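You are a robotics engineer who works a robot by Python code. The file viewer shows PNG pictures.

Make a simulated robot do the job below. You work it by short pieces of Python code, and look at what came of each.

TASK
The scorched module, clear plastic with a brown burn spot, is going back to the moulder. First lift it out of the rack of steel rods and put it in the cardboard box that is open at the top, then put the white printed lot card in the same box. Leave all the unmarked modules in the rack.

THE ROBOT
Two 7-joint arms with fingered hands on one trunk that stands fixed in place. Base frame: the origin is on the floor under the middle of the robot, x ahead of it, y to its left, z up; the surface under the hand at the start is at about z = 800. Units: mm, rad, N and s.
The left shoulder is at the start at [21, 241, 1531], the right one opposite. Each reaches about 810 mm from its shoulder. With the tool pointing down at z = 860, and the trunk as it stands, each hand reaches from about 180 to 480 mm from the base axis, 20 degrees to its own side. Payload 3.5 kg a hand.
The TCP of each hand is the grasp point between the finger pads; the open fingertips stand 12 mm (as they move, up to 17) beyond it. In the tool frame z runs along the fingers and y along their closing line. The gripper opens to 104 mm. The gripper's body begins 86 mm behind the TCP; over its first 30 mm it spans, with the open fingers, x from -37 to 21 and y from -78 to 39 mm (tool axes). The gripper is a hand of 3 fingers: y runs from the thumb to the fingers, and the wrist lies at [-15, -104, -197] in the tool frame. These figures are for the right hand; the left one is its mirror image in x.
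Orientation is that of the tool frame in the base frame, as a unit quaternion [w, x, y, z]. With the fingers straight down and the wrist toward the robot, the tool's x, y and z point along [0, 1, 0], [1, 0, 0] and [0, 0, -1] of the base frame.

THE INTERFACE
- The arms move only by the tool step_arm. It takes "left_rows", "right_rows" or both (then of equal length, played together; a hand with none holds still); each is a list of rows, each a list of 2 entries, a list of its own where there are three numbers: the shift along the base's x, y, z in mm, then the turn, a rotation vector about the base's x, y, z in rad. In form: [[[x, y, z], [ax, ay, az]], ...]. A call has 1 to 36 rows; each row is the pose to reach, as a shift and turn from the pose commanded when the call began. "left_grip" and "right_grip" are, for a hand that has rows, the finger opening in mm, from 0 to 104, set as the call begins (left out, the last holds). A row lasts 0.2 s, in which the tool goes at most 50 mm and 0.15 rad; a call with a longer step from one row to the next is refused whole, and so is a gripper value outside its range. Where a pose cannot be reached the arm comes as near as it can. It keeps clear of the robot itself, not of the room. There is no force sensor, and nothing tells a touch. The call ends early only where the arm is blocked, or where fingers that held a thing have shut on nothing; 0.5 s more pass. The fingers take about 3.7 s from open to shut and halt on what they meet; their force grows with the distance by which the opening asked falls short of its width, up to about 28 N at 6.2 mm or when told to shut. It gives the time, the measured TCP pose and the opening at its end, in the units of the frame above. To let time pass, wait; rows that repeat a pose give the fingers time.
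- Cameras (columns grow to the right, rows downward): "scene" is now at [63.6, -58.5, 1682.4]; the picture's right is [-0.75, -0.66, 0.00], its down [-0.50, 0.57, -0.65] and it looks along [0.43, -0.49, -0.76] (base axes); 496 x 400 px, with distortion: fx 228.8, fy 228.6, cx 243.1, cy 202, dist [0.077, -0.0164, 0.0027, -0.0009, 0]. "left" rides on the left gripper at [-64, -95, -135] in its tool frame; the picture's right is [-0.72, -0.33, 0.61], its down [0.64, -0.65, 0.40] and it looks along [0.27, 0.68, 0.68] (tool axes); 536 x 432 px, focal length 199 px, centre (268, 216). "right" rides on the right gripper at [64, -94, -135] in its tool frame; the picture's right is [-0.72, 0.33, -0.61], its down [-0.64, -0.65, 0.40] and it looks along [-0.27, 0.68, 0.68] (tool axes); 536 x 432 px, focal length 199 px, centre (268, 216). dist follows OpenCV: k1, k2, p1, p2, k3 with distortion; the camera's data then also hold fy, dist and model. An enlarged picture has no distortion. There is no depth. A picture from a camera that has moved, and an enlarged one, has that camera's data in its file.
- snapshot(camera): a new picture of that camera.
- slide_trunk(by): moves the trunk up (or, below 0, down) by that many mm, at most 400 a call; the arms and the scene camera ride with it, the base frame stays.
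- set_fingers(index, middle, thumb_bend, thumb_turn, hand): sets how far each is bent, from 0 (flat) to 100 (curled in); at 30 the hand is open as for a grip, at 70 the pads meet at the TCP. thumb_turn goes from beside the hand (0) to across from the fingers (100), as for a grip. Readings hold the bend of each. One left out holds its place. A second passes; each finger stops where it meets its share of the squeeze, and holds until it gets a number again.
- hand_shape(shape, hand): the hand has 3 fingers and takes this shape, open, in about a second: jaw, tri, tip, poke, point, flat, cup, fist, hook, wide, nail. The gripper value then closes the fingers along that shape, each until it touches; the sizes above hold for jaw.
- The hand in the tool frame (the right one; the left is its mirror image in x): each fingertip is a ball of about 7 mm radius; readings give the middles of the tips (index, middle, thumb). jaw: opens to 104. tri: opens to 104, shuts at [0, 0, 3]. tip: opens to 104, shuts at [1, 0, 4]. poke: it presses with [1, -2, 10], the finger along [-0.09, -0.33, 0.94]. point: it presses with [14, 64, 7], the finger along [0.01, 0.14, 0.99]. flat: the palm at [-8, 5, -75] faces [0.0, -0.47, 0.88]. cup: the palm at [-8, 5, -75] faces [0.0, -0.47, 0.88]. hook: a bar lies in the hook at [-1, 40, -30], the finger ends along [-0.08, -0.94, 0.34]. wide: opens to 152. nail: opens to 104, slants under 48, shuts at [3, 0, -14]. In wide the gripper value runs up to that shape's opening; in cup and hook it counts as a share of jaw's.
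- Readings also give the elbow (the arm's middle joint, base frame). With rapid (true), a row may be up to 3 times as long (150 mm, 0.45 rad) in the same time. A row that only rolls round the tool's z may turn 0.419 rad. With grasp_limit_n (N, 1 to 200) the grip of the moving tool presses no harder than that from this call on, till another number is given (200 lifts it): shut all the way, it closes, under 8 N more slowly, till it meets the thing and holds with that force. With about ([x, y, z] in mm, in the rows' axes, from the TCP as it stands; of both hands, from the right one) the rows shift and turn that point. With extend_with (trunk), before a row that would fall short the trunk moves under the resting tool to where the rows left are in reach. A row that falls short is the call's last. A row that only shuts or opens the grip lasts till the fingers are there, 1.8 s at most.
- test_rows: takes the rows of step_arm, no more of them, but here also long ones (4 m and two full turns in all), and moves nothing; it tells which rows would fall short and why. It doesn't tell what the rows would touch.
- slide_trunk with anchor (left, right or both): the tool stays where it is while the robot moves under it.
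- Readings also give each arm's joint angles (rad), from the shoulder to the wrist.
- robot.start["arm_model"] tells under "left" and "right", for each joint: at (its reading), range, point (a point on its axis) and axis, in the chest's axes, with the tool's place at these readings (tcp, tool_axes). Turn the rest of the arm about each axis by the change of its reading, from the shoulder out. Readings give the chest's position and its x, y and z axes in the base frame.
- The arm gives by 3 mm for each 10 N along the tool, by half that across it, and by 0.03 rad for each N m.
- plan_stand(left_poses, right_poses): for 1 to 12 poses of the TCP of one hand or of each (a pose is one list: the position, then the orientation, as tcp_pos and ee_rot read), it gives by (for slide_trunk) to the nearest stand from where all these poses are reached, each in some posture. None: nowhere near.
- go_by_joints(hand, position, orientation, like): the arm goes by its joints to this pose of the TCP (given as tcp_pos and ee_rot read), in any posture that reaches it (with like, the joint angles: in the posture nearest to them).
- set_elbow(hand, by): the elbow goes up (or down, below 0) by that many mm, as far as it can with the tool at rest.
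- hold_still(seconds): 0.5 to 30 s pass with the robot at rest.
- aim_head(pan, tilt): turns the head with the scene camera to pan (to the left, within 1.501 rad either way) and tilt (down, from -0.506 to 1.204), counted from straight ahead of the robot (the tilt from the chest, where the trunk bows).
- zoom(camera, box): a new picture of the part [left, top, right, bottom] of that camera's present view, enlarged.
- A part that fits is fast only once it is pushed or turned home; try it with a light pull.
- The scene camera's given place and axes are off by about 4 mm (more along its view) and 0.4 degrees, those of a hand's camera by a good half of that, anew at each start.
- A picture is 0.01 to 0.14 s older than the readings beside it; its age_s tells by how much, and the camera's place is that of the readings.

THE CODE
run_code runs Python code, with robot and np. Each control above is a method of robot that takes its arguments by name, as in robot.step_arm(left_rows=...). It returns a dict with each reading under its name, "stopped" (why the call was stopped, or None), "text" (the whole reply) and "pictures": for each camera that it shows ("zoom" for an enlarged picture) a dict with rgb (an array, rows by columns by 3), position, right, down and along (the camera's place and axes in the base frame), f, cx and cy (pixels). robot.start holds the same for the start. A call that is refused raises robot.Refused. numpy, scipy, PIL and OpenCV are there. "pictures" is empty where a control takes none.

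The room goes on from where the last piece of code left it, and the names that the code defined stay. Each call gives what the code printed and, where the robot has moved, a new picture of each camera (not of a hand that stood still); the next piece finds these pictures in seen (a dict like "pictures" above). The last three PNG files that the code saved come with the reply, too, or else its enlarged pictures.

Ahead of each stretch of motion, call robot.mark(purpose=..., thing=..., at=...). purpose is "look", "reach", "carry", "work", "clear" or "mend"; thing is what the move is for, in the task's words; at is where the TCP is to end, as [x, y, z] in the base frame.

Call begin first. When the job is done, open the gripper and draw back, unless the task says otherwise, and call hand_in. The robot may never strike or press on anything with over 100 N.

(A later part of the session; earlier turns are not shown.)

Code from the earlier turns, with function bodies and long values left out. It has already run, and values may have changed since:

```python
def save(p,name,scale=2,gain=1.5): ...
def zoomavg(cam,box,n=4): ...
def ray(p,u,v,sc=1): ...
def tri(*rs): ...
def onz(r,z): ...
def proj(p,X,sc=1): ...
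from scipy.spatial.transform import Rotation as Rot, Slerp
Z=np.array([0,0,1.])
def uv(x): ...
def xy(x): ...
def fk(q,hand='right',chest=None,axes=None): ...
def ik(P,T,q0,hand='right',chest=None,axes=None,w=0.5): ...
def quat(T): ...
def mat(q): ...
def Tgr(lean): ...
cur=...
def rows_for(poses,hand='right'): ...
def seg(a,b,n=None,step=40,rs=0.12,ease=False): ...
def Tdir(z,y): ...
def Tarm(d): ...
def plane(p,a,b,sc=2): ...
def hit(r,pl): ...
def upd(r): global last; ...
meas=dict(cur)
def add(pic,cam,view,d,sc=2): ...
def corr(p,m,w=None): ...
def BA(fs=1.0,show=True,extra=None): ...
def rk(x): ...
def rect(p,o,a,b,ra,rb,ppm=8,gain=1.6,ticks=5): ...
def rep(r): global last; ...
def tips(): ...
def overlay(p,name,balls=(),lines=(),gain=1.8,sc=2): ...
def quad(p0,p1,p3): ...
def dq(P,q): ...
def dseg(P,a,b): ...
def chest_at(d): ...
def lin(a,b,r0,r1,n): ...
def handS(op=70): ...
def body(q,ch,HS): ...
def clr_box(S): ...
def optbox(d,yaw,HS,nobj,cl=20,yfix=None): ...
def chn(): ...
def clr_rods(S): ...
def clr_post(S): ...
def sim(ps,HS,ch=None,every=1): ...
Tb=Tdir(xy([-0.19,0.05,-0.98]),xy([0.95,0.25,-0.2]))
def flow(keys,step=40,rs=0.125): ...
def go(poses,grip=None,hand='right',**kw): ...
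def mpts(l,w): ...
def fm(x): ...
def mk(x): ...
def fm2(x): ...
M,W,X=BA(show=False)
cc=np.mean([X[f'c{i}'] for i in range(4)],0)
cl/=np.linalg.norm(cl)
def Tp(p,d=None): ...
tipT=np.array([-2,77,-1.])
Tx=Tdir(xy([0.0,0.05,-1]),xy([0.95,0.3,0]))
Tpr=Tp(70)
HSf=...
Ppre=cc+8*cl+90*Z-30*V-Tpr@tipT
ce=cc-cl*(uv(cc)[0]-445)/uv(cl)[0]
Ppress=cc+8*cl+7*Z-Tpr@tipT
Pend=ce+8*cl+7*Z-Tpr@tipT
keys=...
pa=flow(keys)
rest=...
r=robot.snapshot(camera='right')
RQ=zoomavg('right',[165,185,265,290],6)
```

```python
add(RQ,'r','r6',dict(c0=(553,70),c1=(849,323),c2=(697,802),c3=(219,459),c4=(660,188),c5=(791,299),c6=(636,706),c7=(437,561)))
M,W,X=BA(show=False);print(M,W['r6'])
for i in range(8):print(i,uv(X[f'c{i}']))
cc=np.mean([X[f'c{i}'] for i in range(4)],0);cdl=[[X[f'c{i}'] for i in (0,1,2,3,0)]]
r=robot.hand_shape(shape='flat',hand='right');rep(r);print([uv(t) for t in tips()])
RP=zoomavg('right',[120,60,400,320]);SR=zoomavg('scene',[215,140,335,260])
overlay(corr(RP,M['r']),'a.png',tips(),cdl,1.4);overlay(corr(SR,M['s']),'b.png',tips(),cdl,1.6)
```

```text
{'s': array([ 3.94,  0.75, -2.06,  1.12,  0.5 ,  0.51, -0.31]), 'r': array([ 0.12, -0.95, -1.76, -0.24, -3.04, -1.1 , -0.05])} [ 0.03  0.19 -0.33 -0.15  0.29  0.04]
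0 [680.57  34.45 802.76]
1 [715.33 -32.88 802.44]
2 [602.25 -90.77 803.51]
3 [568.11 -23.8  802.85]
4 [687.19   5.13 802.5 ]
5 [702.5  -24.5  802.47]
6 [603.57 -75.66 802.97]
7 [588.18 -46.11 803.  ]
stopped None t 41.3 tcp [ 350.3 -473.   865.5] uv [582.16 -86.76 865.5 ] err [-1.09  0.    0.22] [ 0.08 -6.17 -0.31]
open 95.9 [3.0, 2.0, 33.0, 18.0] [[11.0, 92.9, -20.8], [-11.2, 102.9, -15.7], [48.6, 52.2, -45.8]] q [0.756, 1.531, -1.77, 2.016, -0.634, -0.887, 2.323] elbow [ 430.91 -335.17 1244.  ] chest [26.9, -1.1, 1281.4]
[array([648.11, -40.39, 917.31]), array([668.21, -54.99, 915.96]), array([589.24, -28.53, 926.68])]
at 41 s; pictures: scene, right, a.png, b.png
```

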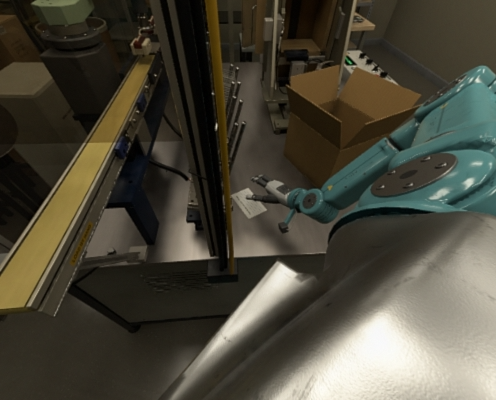

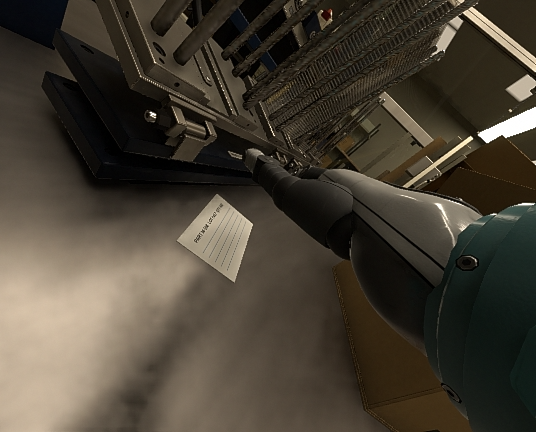

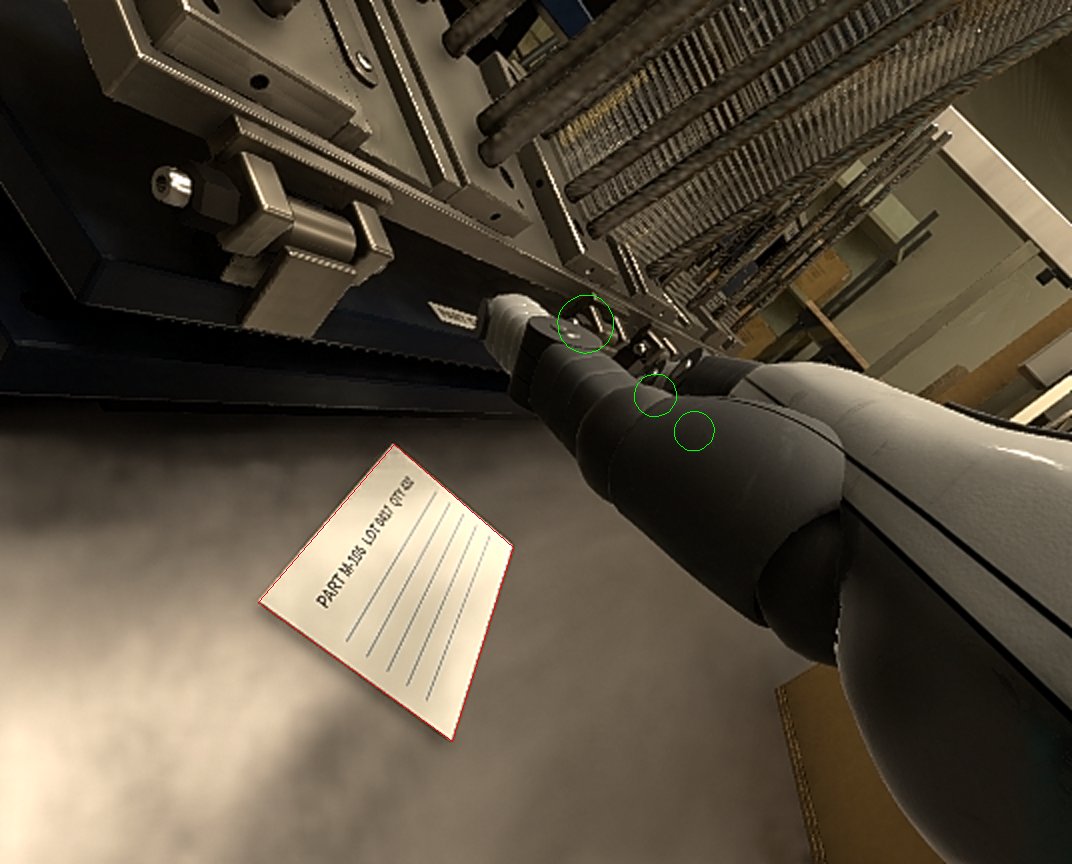

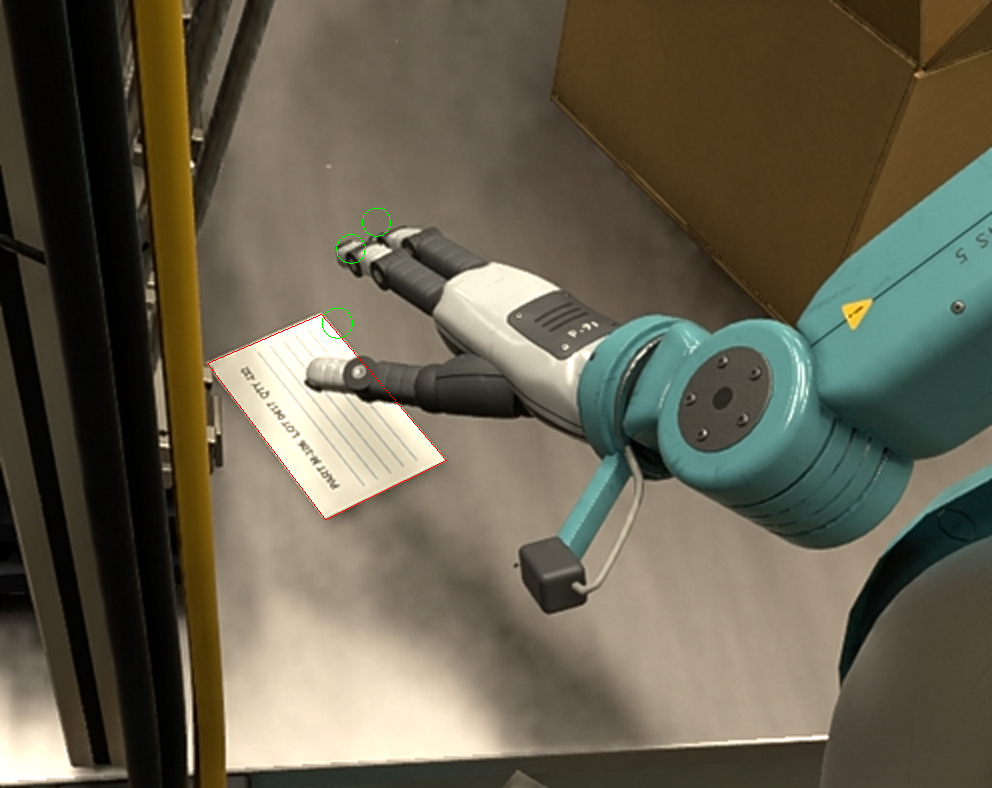

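```python
Tpr=Tp(74);tipT=np.array([-1,82,-4.])
Pn=cc+8*cl+(7+16)*Z-Tpr@tipT
robot.mark(purpose='reach',thing='white printed lot card',at=list(map(float,Pn-16*Z)))
r=robot.set_fingers(index=16,middle=15,hand='right');rep(r)
print([uv(t) for t in tips()])
ft=np.array(r['right_fingertips']);print('at target',[uv(Pn+Tpr@f) for f in ft])
if (Pn+Tpr@ft[2])[2]>845:
    r=go(seg(cur['right'],(Pn,Tpr),n=5,ease=True));print([uv(t) for t in tips()])
RP=zoomavg('right',[170,110,370,290]);SR=zoomavg('scene',[215,165,325,265])
overlay(corr(RP,M['r']),'a.png',tips(),cdl,1.6);overlay(corr(SR,M['s']),'b.png',tips(),cdl,1.6)
```

```text
stopped None t 42.7 tcp [ 350.3 -473.1  865.5] uv [582.23 -86.83 865.5 ] err [-1.09 -0.1   0.22] [-0.88 -4.87 -2.18]
open 40.8 [14.0, 13.0, 34.0, 6.0] [[8.6, 80.9, -7.7], [-11.9, 88.5, -4.1], [41.6, 57.4, -48.0]] q [0.756, 1.531, -1.77, 2.016, -0.634, -0.887, 2.323] elbow [ 430.91 -335.17 1244.  ] chest [26.9, -1.1, 1281.4]
[array([643.41, -45.7 , 900.77]), array([660.24, -60.1 , 900.01]), array([596.29, -32.86, 930.45])]
at target [array([642.42, -17.  , 829.14]), array([659.21, -31.4 , 827.78]), array([597.32,  -3.18, 861.4 ])]
stopped None t 44.1 tcp [ 368.1 -453.   800.3] uv [580.61 -60.03 800.3 ] err [ 0.56 -1.45  0.86] [ 2.29 -5.5   0.02]
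open 41.0 [15.0, 15.0, 34.0, 6.0] [[8.1, 78.6, -8.1], [-11.1, 83.7, -2.5], [41.6, 57.4, -48.0]] q [0.719, 1.319, -1.758, 1.813, -0.565, -0.86, 2.316] elbow [ 445.27 -296.07 1195.5 ] chest [26.9, -1.1, 1281.4]
[array([641.94, -19.31, 830.12]), array([656.49, -33.38, 826.09]), array([598.6 ,  -4.15, 862.61])]
at 44 s; pictures: scene, right, a.png, b.png
```

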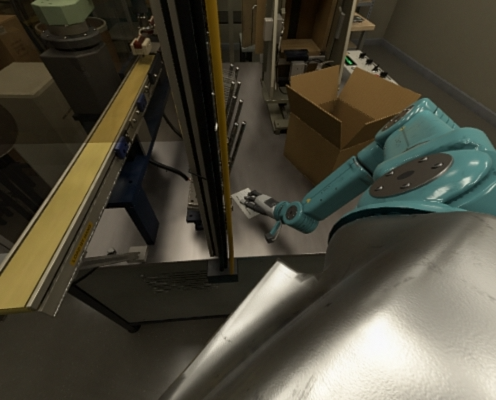

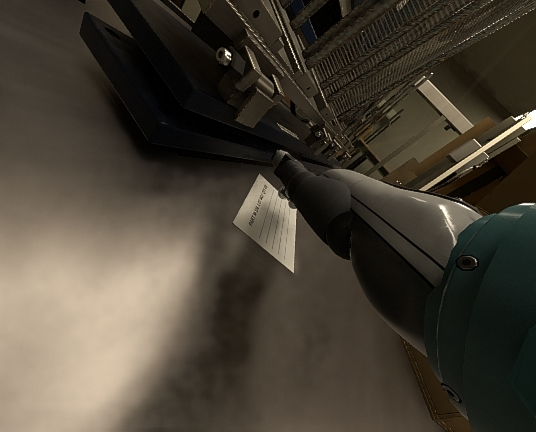

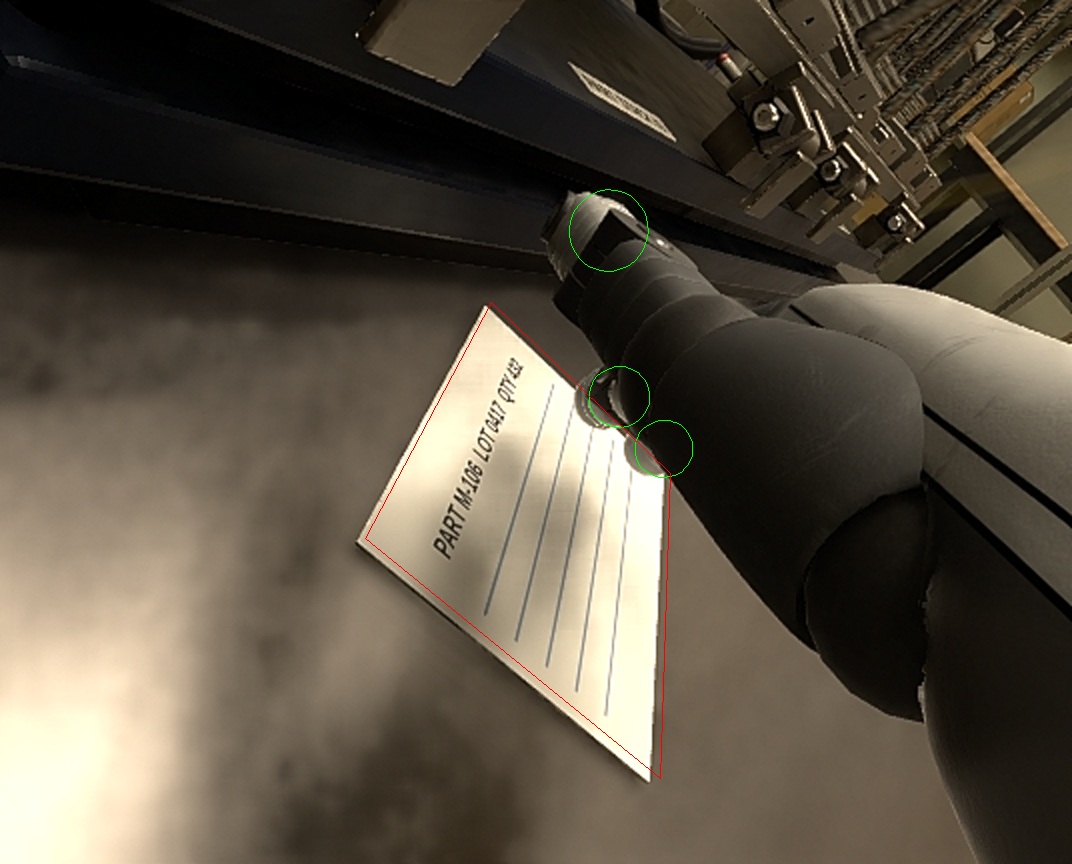

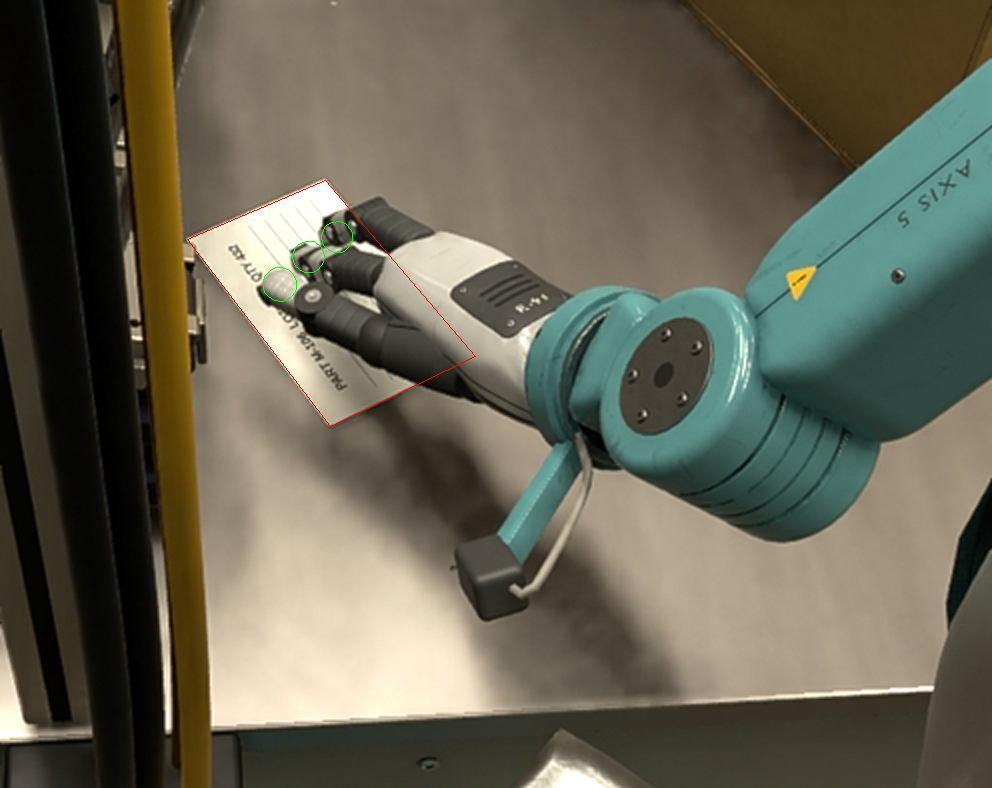

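```python
fi=np.array([8.1,78.6,-7.6]);fm_=np.array([-11.2,84.3,-2.9]);tipT=(fi+fm_)/2
Tr=Rot.from_rotvec(-cl*np.radians(8)).as_matrix()@Tpr
print((Tr@fi)[2],(Tr@fm_)[2])
tp=cc+10*cl;tp[2]=807.5
Ppress=tp-Tr@tipT
ps=seg(cur['right'],(Ppress+6*Z,Tr),n=2)+seg((Ppress+6*Z,Tr),(Ppress,Tr),n=2)
q=sim(ps,HSf)
robot.mark(purpose='reach',thing='white printed lot card',at=list(map(float,Ppress)))
r=go(ps);print([uv(t) for t in tips()])
RP=zoomavg('right',[235,140,355,260]);SR=zoomavg('scene',[222,175,292,235])
overlay(corr(RP,M['r']),'a.png',tips(),cdl,1.6);overlay(corr(SR,M['s']),'b.png',tips(),cdl,1.6)
```

```text
27.561442223092833 27.329364055121513
0 [581. -60. 793.] [ 0.73  1.28 -1.77  1.8  -0.51 -0.92  2.22] e0.0 box 135 rods 76 post 49 low 802 elb [ 448. -291. 1186.]
1 [583. -61. 786.] [ 0.73  1.24 -1.78  1.78 -0.47 -0.97  2.14] e0.0 box 136 rods 80 post 43 low 795 elb [ 450. -283. 1179.]
2 [583. -61. 783.] [ 0.73  1.24 -1.78  1.77 -0.47 -0.97  2.15] e0.0 box 136 rods 82 post 43 low 792 elb [ 450. -282. 1177.]
3 [583. -61. 780.] [ 0.73  1.23 -1.78  1.76 -0.48 -0.97  2.16] e0.0 box 136 rods 84 post 43 low 789 elb [ 450. -280. 1174.]
stopped None t 45.4 tcp [ 369.8 -455.6  780.5] uv [583.65 -60.67 780.5 ] err [ 0.52 -0.04  0.45] [ 1.64 -6.09 -1.16]
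open 40.8 [14.0, 15.0, 34.0, 6.0] [[8.1, 78.6, -8.1], [-10.0, 84.8, -3.4], [41.6, 57.4, -48.0]] q [0.714, 1.232, -1.766, 1.759, -0.485, -0.965, 2.161] elbow [ 451.7  -281.85 1172.8 ] chest [26.6, 0.7, 1280.9]
[array([643.16, -16.43, 808.97]), array([658.01, -29.38, 808.68]), array([597.9 ,   2.53, 836.46])]
at 45 s; pictures: scene, right, a.png, b.png
```

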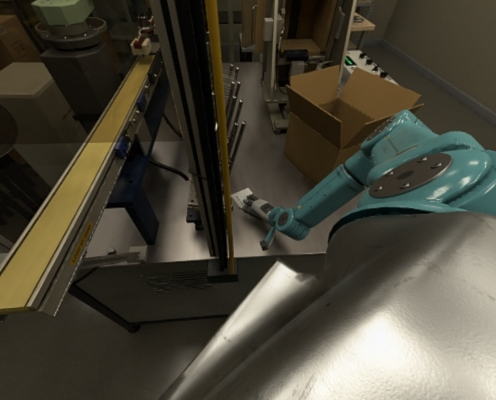

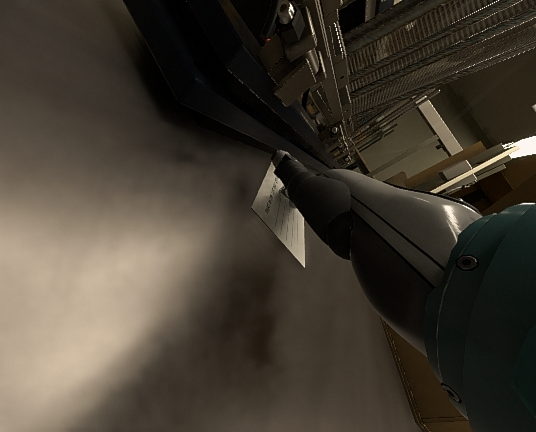

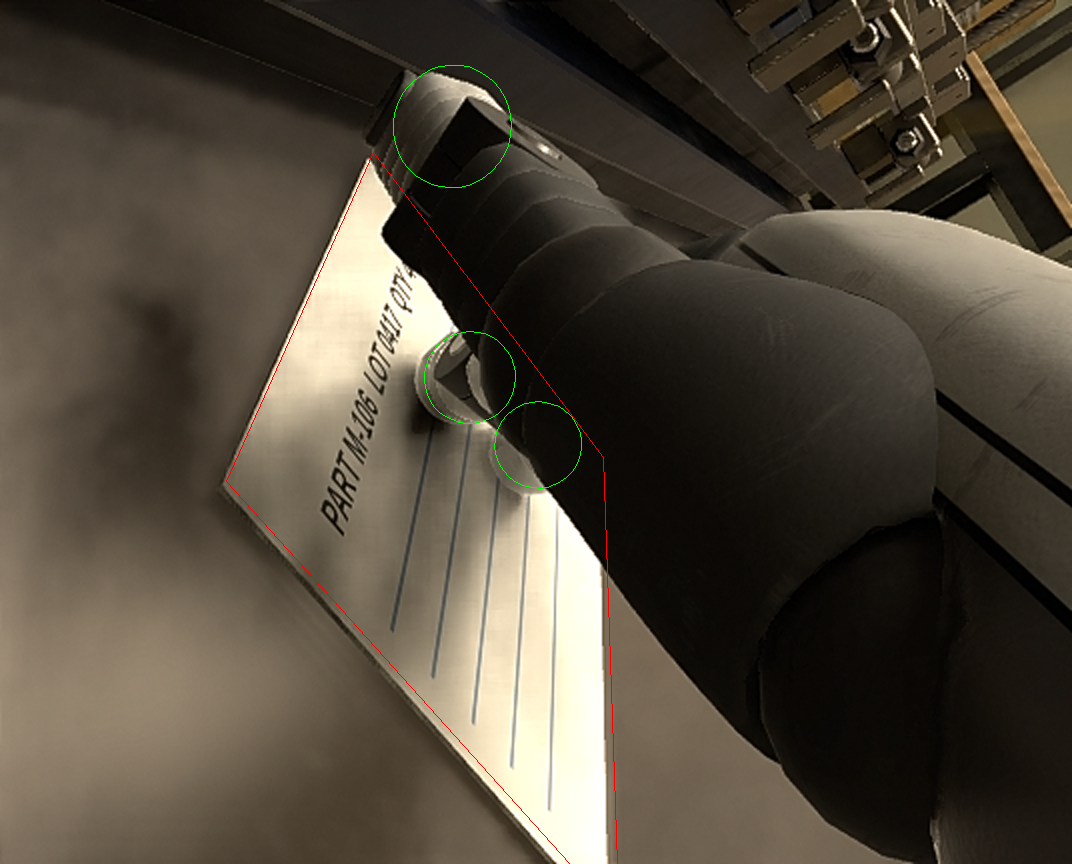

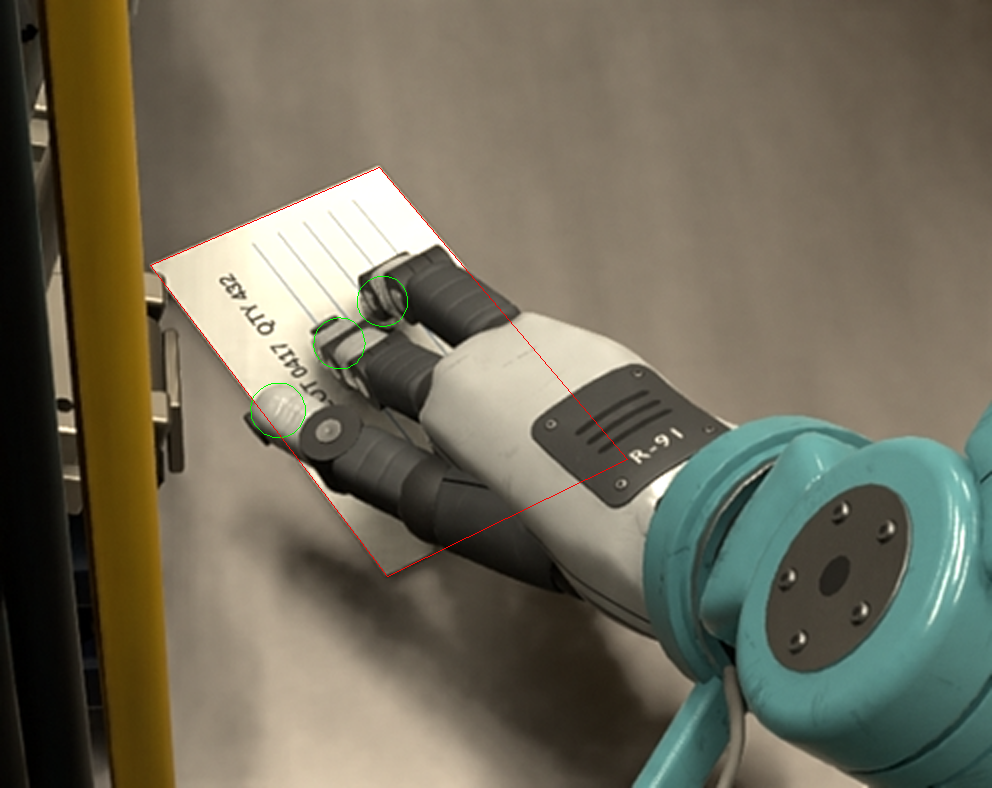

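```python
Pp2=Ppress-2*Z
Ltot=(uv(cc)[0]-445)/uv(cl)[0];print(Ltot)
robot.mark(purpose='work',thing='white printed lot card',at=list(map(float,Pp2-Ltot*cl)))
ps=[(Pp2,Tr)]+[(Pp2-d*cl,Tr) for d in (4,14,30,50,72,94,116,136,152,160)]
r=go(ps);print([uv(t) for t in tips()])
RP=zoomavg('right',[200,140,360,290]);SR=zoomavg('scene',[235,195,335,285])
cd2=[[p-160*cl for p in cdl[0]],[xy([430,50,801]),xy([430,-300,801])]]
overlay(corr(RP,M['r']),'a.png',tips(),cd2[:1],1.6);overlay(corr(SR,M['s']),'b.png',tips(),cd2,1.6)
```

```text
221.31905766640938
stopped None t 48.2 tcp [ 217.9 -407.4  779.8] uv [ 442.15 -134.    779.8 ] err [ 1.09 -0.34  1.75] [ 0.88 -8.6   1.86]
open 41.2 [15.0, 15.0, 34.0, 6.0] [[8.1, 78.6, -8.1], [-12.7, 84.4, -2.7], [41.6, 57.4, -48.0]] q [0.431, 1.257, -1.904, 2.014, -0.768, -1.381, 2.314] elbow [ 425.25 -311.13 1166.8 ] chest [26.9, -0.4, 1281.3]
[array([501.47, -89.62, 808.46]), array([ 517.47, -105.08,  807.78]), array([456.09, -70.82, 835.87])]
at 48 s; pictures: scene, right, a.png, b.png
```

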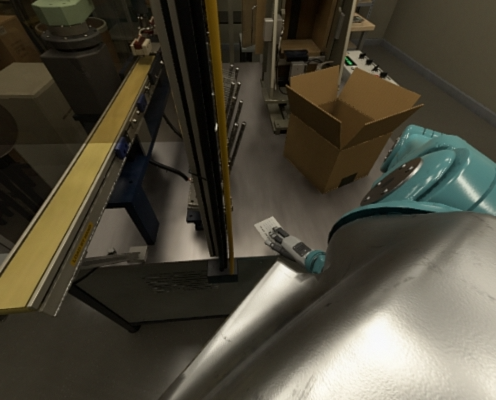

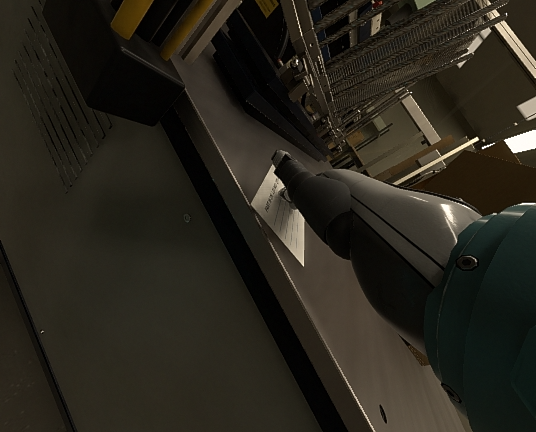

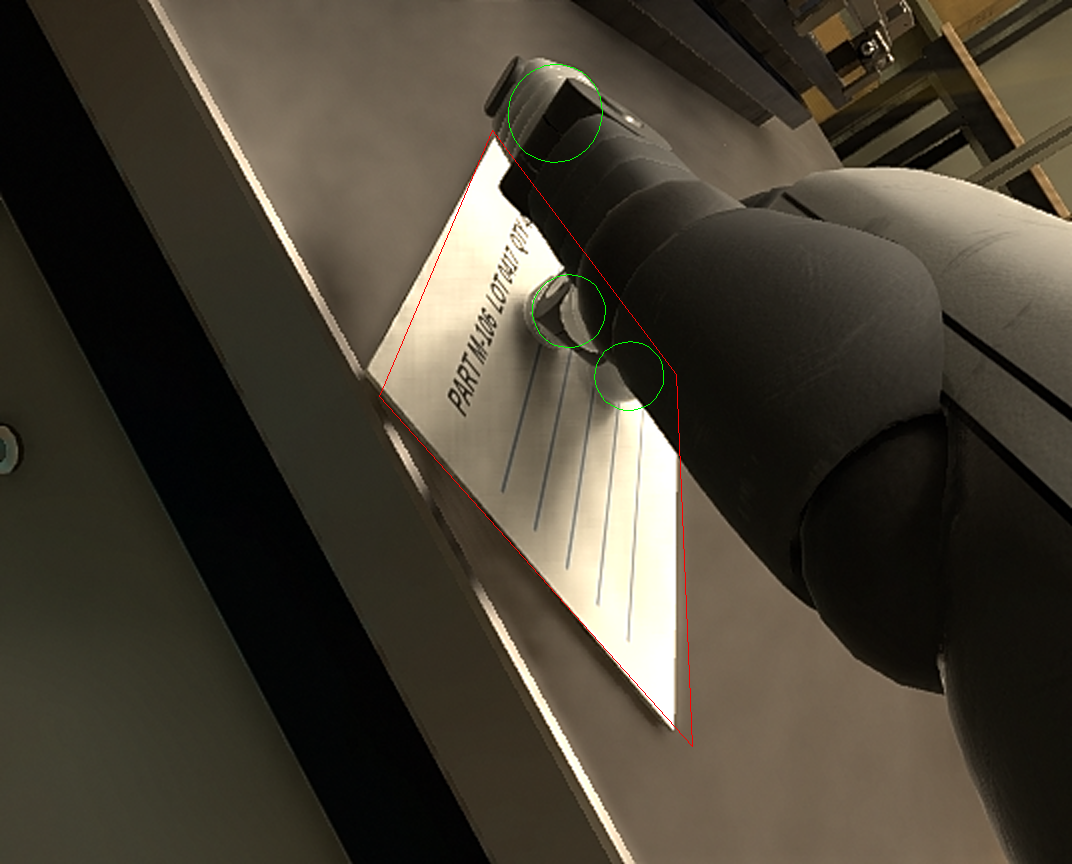

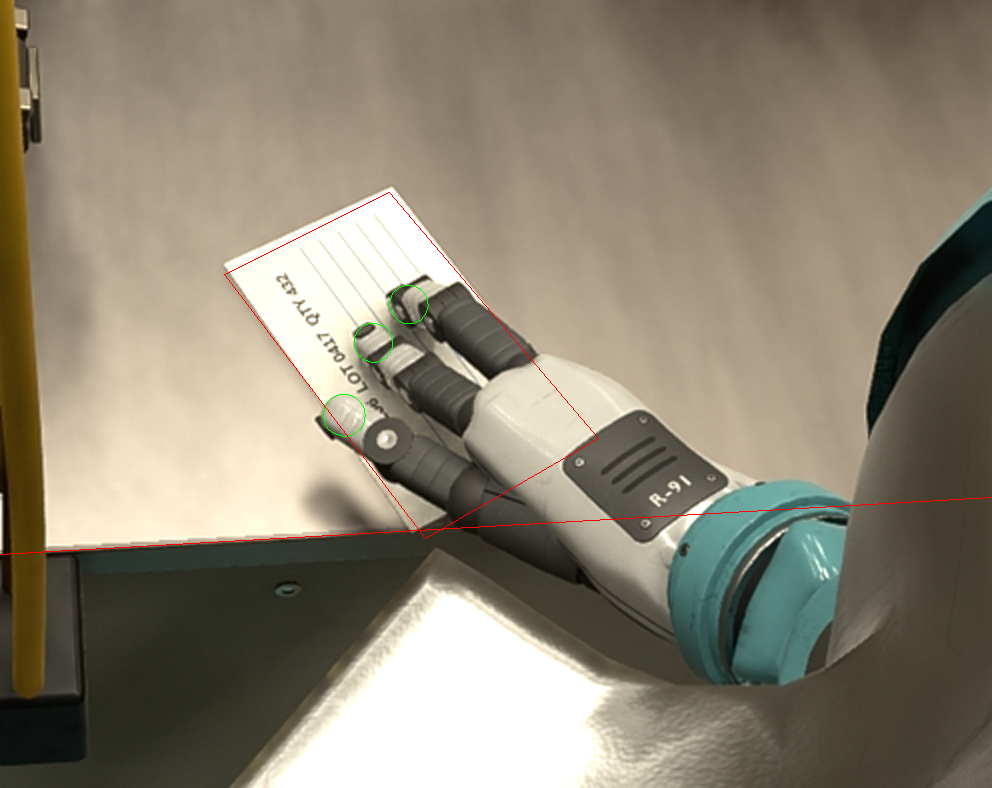

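```python
P_=cur['right'][0]
ps=[(P_-d*cl,Tr) for d in (6,20,36,50,60,64)]
r=go(ps);print([uv(t) for t in tips()])
RP=zoomavg('right',[200,140,360,290]);SR=zoomavg('scene',[245,215,335,295])
cd2=[[p-220*cl for p in cdl[0]],[xy([429,50,801]),xy([429,-300,801])]]
overlay(corr(RP,M['r']),'a.png',tips(),[],1.6);overlay(corr(SR,M['s']),'b.png',tips(),cd2,1.6)
```

```text
stopped None t 49.9 tcp [ 156.  -386.6  779.1] uv [ 383.68 -163.06  779.1 ] err [0.18 1.07 1.05] [ 1.24 -8.85 -0.9 ]
open 39.6 [13.0, 15.0, 34.0, 6.0] [[11.1, 79.8, -8.4], [-9.4, 84.1, -3.0], [41.6, 57.4, -48.0]] q [0.319, 1.196, -1.993, 2.033, -0.867, -1.564, 2.365] elbow [ 409.27 -313.67 1146.6 ] chest [26.9, -0.6, 1281.4]
[array([ 442.66, -115.65,  807.99]), array([ 457.23, -131.6 ,  806.84]), array([397.79, -99.95, 835.2 ])]
at 50 s; pictures: scene, right, a.png, b.png
```

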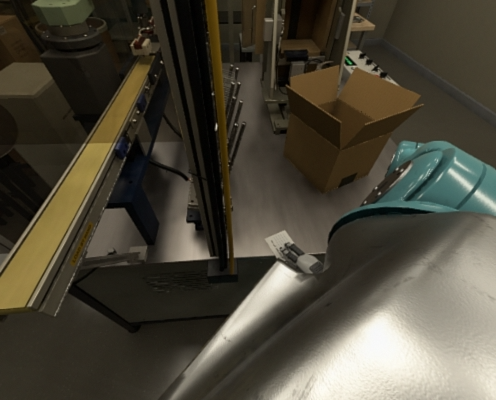

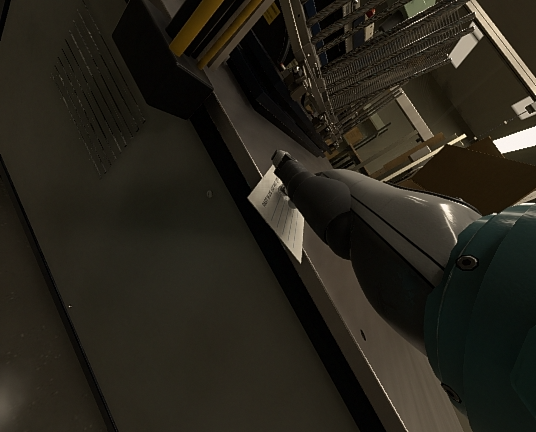

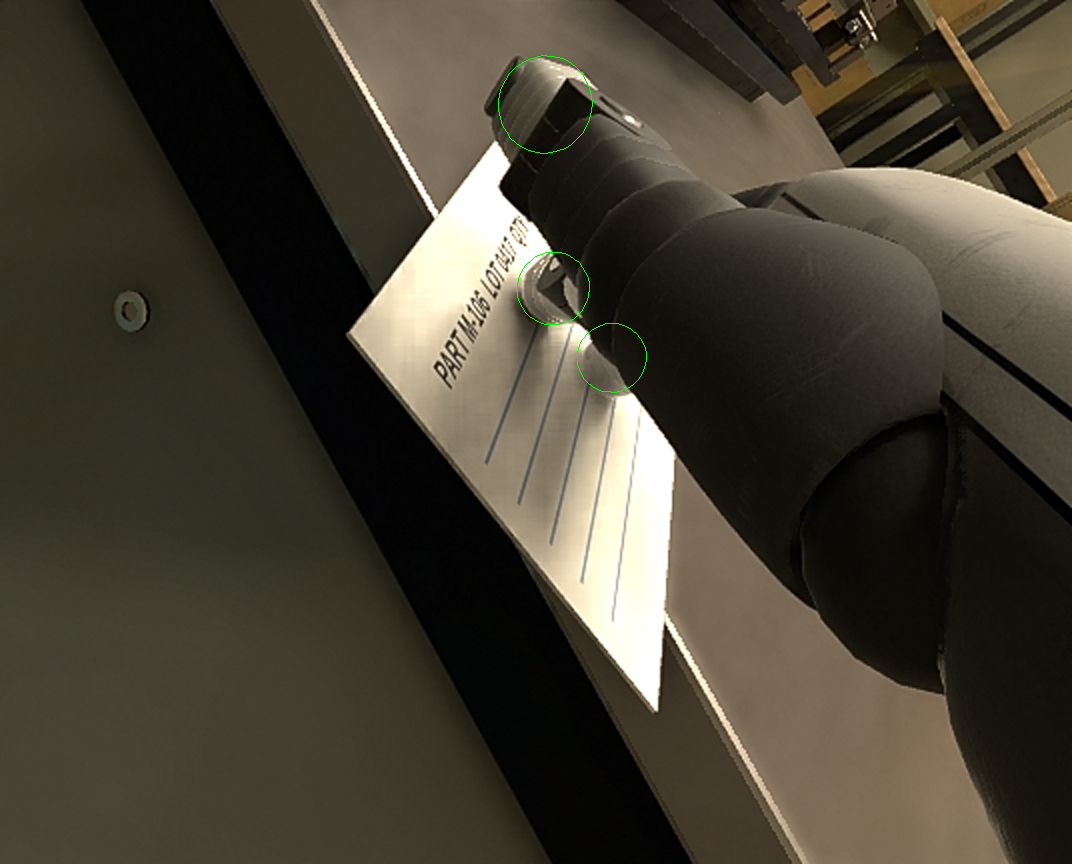

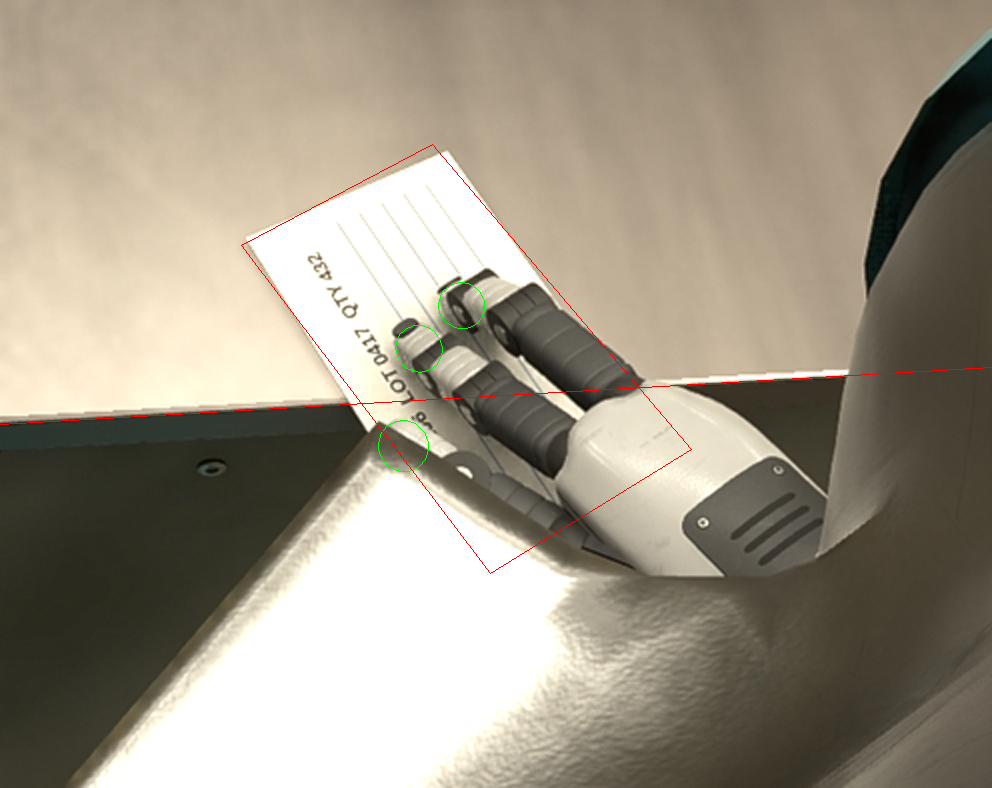

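```python
RPc=corr(RP,M['r']);SRc=corr(SR,M['s']);zc=802.3
k0=onz(ray(SRc,245,236,2),zc);k1=onz(ray(SRc,448,150,2),zc);k3=onz(ray(RPc,349,333,2),zc);k2=onz(ray(RPc,657,711,2),zc)
for k in (k0,k1,k2,k3):print(uv(k))
print([np.linalg.norm(a-b) for a,b in ((k0,k1),(k1,k2),(k2,k3),(k3,k0))])
print('edge',uv(onz(ray(RPc,430,212,2),801)),uv(onz(ray(RPc,670,632,2),801)))
cw2=(k0-k1)/np.linalg.norm(k0-k1);cl2=np.cross(cw2,Z);ce=(k0+k1)/2-63.5*cl2;print(uv(ce),uv(cl2),uv((k0+k1+k2+k3)/4))
Tq=Tp(22,cl);near=ce-63.5*cl2
Ppin=near+24*cl2+5*cw2+2*Z-Tq@[0,0,3.5];Ppp=Ppin-50*cl
print(uv(Ppin),uv(Ppp))
P_=cur['right'][0]
ps=[(P_+5*Z,Tr)]+flow([(P_+5*Z,Tr),(P_+20*Z-3*cl,Tr),(Ppp+6*Z,Tq)],step=25)
print(len(ps),robot.test_rows(right_rows=rows_for(ps+[(Ppin,Tq)]))['text']);q=sim(ps+[(Ppin,Tq)],HSf)
```

```text
[488.85 -68.36 802.3 ]
[ 517.35 -139.02  802.3 ]
[ 398.52 -188.12  802.3 ]
[ 369.58 -118.47  802.3 ]
[np.float64(76.18809335152243), np.float64(128.57828935777692), np.float64(75.41759308885688), np.float64(129.369953859183)]
edge [423.5  -94.76 801.  ] [ 423.92 -181.75  801.  ]
[ 444.21 -127.44  802.3 ] [0.93 0.37 0.  ] [ 443.58 -128.49  802.3 ]
[ 402.83 -139.07  805.61] [ 358.42 -162.05  805.61]
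11 every row is in reach
right fingertips at the last pose, as now bent (base frame): [[210.0, -379.0, 883.0], [211.0, -402.0, 884.0], [177.0, -337.0, 876.0]]
0 [ 384. -164.  783.] [ 0.33  1.21 -1.99  2.05 -0.86 -1.56  2.35] e0.0 box 168 rods 221 post 110 low 792 elb [ 412. -316. 1150.]
1 [ 383. -165.  792.] [ 0.33  1.24 -2.    2.09 -0.87 -1.57  2.34] e0.0 box 168 rods 220 post 111 low 801 elb [ 413. -319. 1157.]
2 [ 375. -165.  805.] [ 0.29  1.22 -2.01  2.1  -0.94 -1.65  2.35] e0.0 box 171 rods 221 post 115 low 818 elb [ 409. -320. 1153.]
3 [ 370. -165.  808.] [ 0.24  1.15 -2.02  2.02 -1.04 -1.78  2.39] e0.0 box 178 rods 223 post 121 low 830 elb [ 399. -317. 1134.]
4 [ 367. -165.  810.] [ 0.19  1.08 -2.02  1.92 -1.12 -1.89  2.43] e0.0 box 188 rods 226 post 127 low 840 elb [ 388. -312. 1115.]
5 [ 365. -164.  811.] [ 0.15  1.01 -2.01  1.81 -1.18 -1.99  2.47] e0.0 box 201 rods 229 post 132 low 823 elb [ 375. -307. 1097.]
6 [ 363. -164.  811.] [-0.01  0.96 -1.83  1.68 -1.3  -2.01  2.49] e0.0 box 225 rods 234 post 138 low 804 elb [ 351. -317. 1086.]
7 [ 361. -163.  811.] [-0.15  0.9  -1.64  1.55 -1.43 -2.01  2.52] e0.0 box 253 rods 240 post 144 low 785 elb [ 323. -326. 1075.]
8 [ 360. -163.  812.] [-0.26  0.82 -1.45  1.4  -1.56 -2.01  2.58] e0.0 box 283 rods 246 post 148 low 765 elb [ 294. -330. 1064.]
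9 [ 359. -162.  812.] [-0.33  0.74 -1.3   1.26 -1.67 -2.01  2.65] e0.0 box 308 rods 252 post 152 low 748 elb [ 270. -329. 1055.]
10 [ 358. -162.  812.] [-0.36  0.69 -1.22  1.19 -1.73 -2.01  2.69] e0.0 box 314 rods 255 post 154 low 737 elb [ 257. -327. 1049.]
11 [ 403. -139.  806.] [-0.28  0.72 -1.2   1.2  -1.69 -1.91  2.7 ] e0.0 box 289 rods 213 post 115 low 731 elb [ 277. -317. 1048.]
at 50 s; pictures: scene
```

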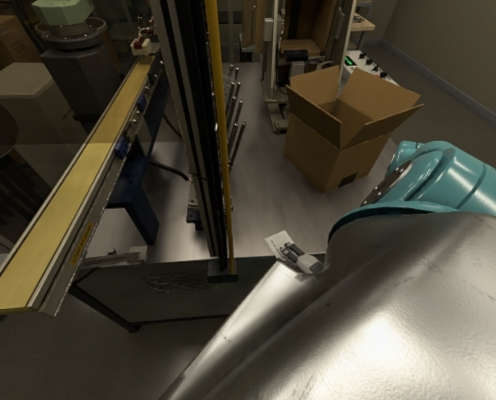

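```python
Tq=Tp(24,cl)
Ppin=near+25*cl2+4*cw2+2*Z-Tq@[0,0,3.5];Ppp=Ppin-50*cl
ps=[(P_+5*Z,Tr)]+flow([(P_+5*Z,Tr),(P_+20*Z-3*cl,Tr),(Ppp+3*Z,Tq)],step=25)
robot.mark(purpose='reach',thing='white printed lot card',at=list(map(float,Ppin)))
r=go(ps)
if not r['stopped']:
    r=robot.hand_shape(shape='jaw',hand='right');rep(r)
print([uv(t) for t in tips()])
RP=zoomavg('right',[180,150,380,360]);SR=zoomavg('scene',[245,215,335,295])
cd3=[[ce+a*63.5*cl2+b*38*cw2 for a,b in [(1,1),(1,-1),(-1,-1),(-1,1),(1,1)]],[xy([429,50,801]),xy([429,-300,801])]]
overlay(corr(RP,M['r']),'a.png',tips(),cd3,2.2);overlay(corr(SR,M['s']),'b.png',tips(),cd3,1.6)
```

```text
stopped None t 52.7 tcp [ 139.7 -370.3  808.8] uv [ 360.62 -163.06  808.8 ] err [ 0.27 -0.95  0.08] [ 2.62 -7.42 -2.89]
open 40.9 [14.0, 15.0, 34.0, 6.0] [[8.5, 80.1, -9.0], [-10.8, 84.2, -2.9], [41.6, 57.4, -48.0]] q [-0.323, 0.721, -1.304, 1.222, -1.67, -2.021, 2.683] elbow [ 270.26 -326.12 1051.2 ] chest [26.9, -0.3, 1280.8]
stopped None t 53.6 tcp [ 139.6 -370.3  808.8] uv [ 360.55 -163.13  808.8 ] err [ 0.17 -0.95  0.08] [ 0.27 -7.05 -4.41]
open 97.3 [31.0, 29.0, 33.0, 91.0] [[6.1, 58.7, 1.9], [-10.8, 59.5, 3.9], [9.8, -51.6, 4.3]] q [-0.323, 0.721, -1.306, 1.223, -1.67, -2.021, 2.681] elbow [ 270.26 -326.12 1051.2 ] chest [26.8, -0.3, 1280.8]
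[array([ 380.32, -146.3 ,  861.84]), array([ 389.93, -160.37,  861.73]), array([ 341.14, -161.93,  759.82])]
at 54 s; pictures: scene, right, a.png, b.png
```

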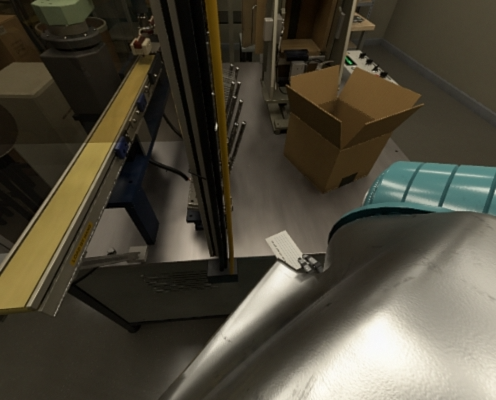

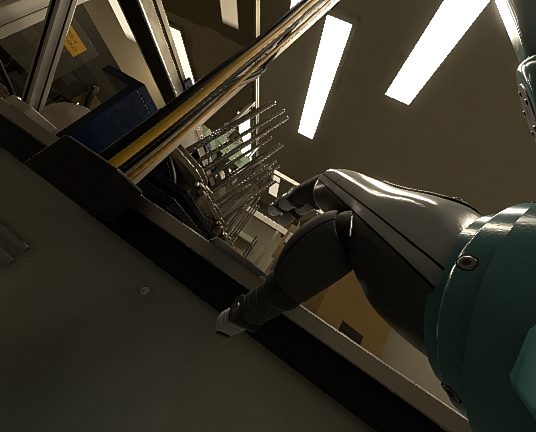

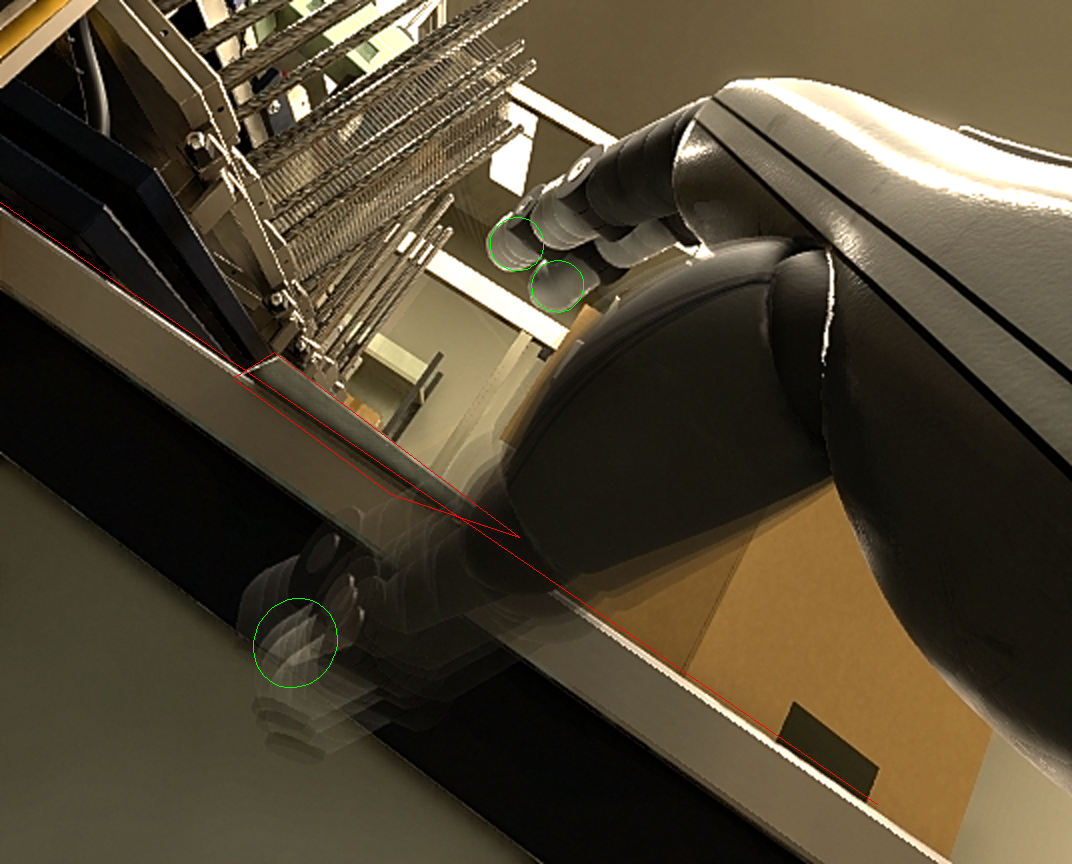

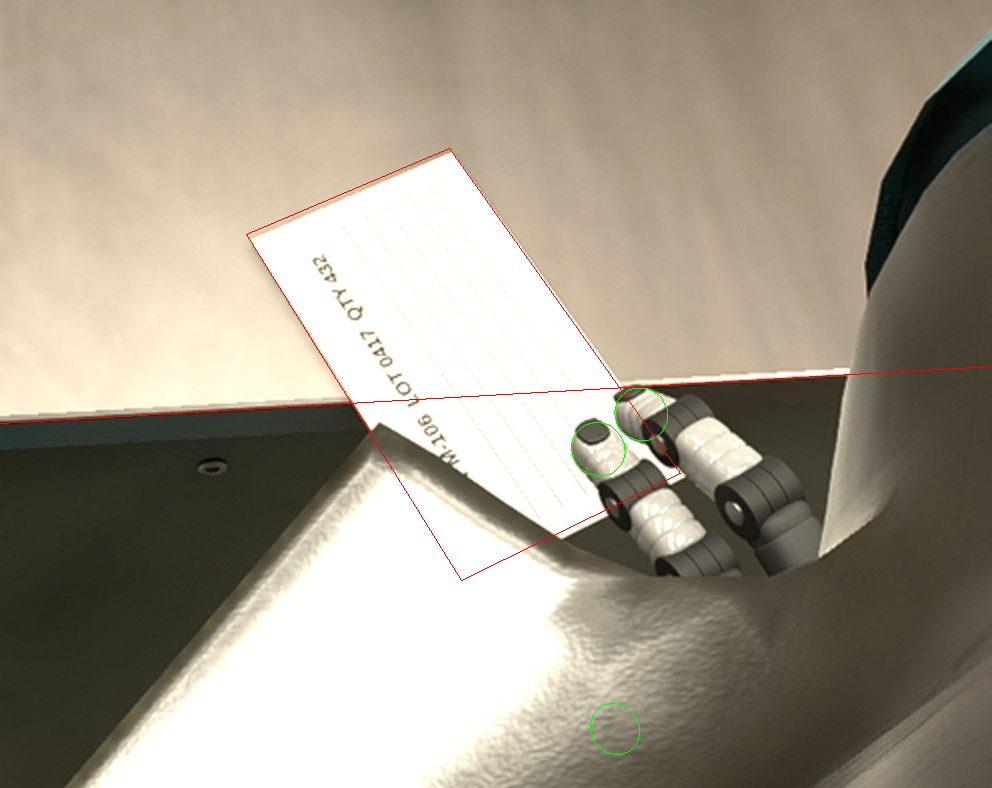

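```python
ps=seg(cur['right'],(Ppin,Tq),n=10,ease=True)+[(Ppin,Tq)]*8
r=go(ps,grip=0,grasp_limit_n=12);print([uv(t) for t in tips()])
RP=zoomavg('right',[200,180,340,320]);SR=zoomavg('scene',[245,215,335,295])
overlay(corr(RP,M['r']),'a.png',tips(),cd3[:1],2.5);overlay(corr(SR,M['s']),'b.png',tips(),cd3,1.4)
```

```text
stopped None t 60.3 tcp [ 187.1 -385.3  806.2] uv [ 404.75 -140.15  806.2 ] err [ 0.02 -0.79  0.48] [ 1.44 -7.65  1.69]
open 3.9 [71.0, 71.0, 66.0, 100.0] [[6.2, 3.2, 4.3], [-10.0, 4.9, 2.7], [0.3, -11.9, 1.6]] q [-0.368, 0.723, -1.049, 1.25, -1.768, -1.819, 2.7] elbow [ 265.38 -327.74 1052.1 ] chest [26.7, -0.2, 1281.1]
[array([ 406.53, -132.24,  807.43]), array([ 413.3 , -146.99,  809.57]), array([ 401.66, -141.37,  794.66])]
at 60 s; pictures: scene, right, a.png, b.png
```

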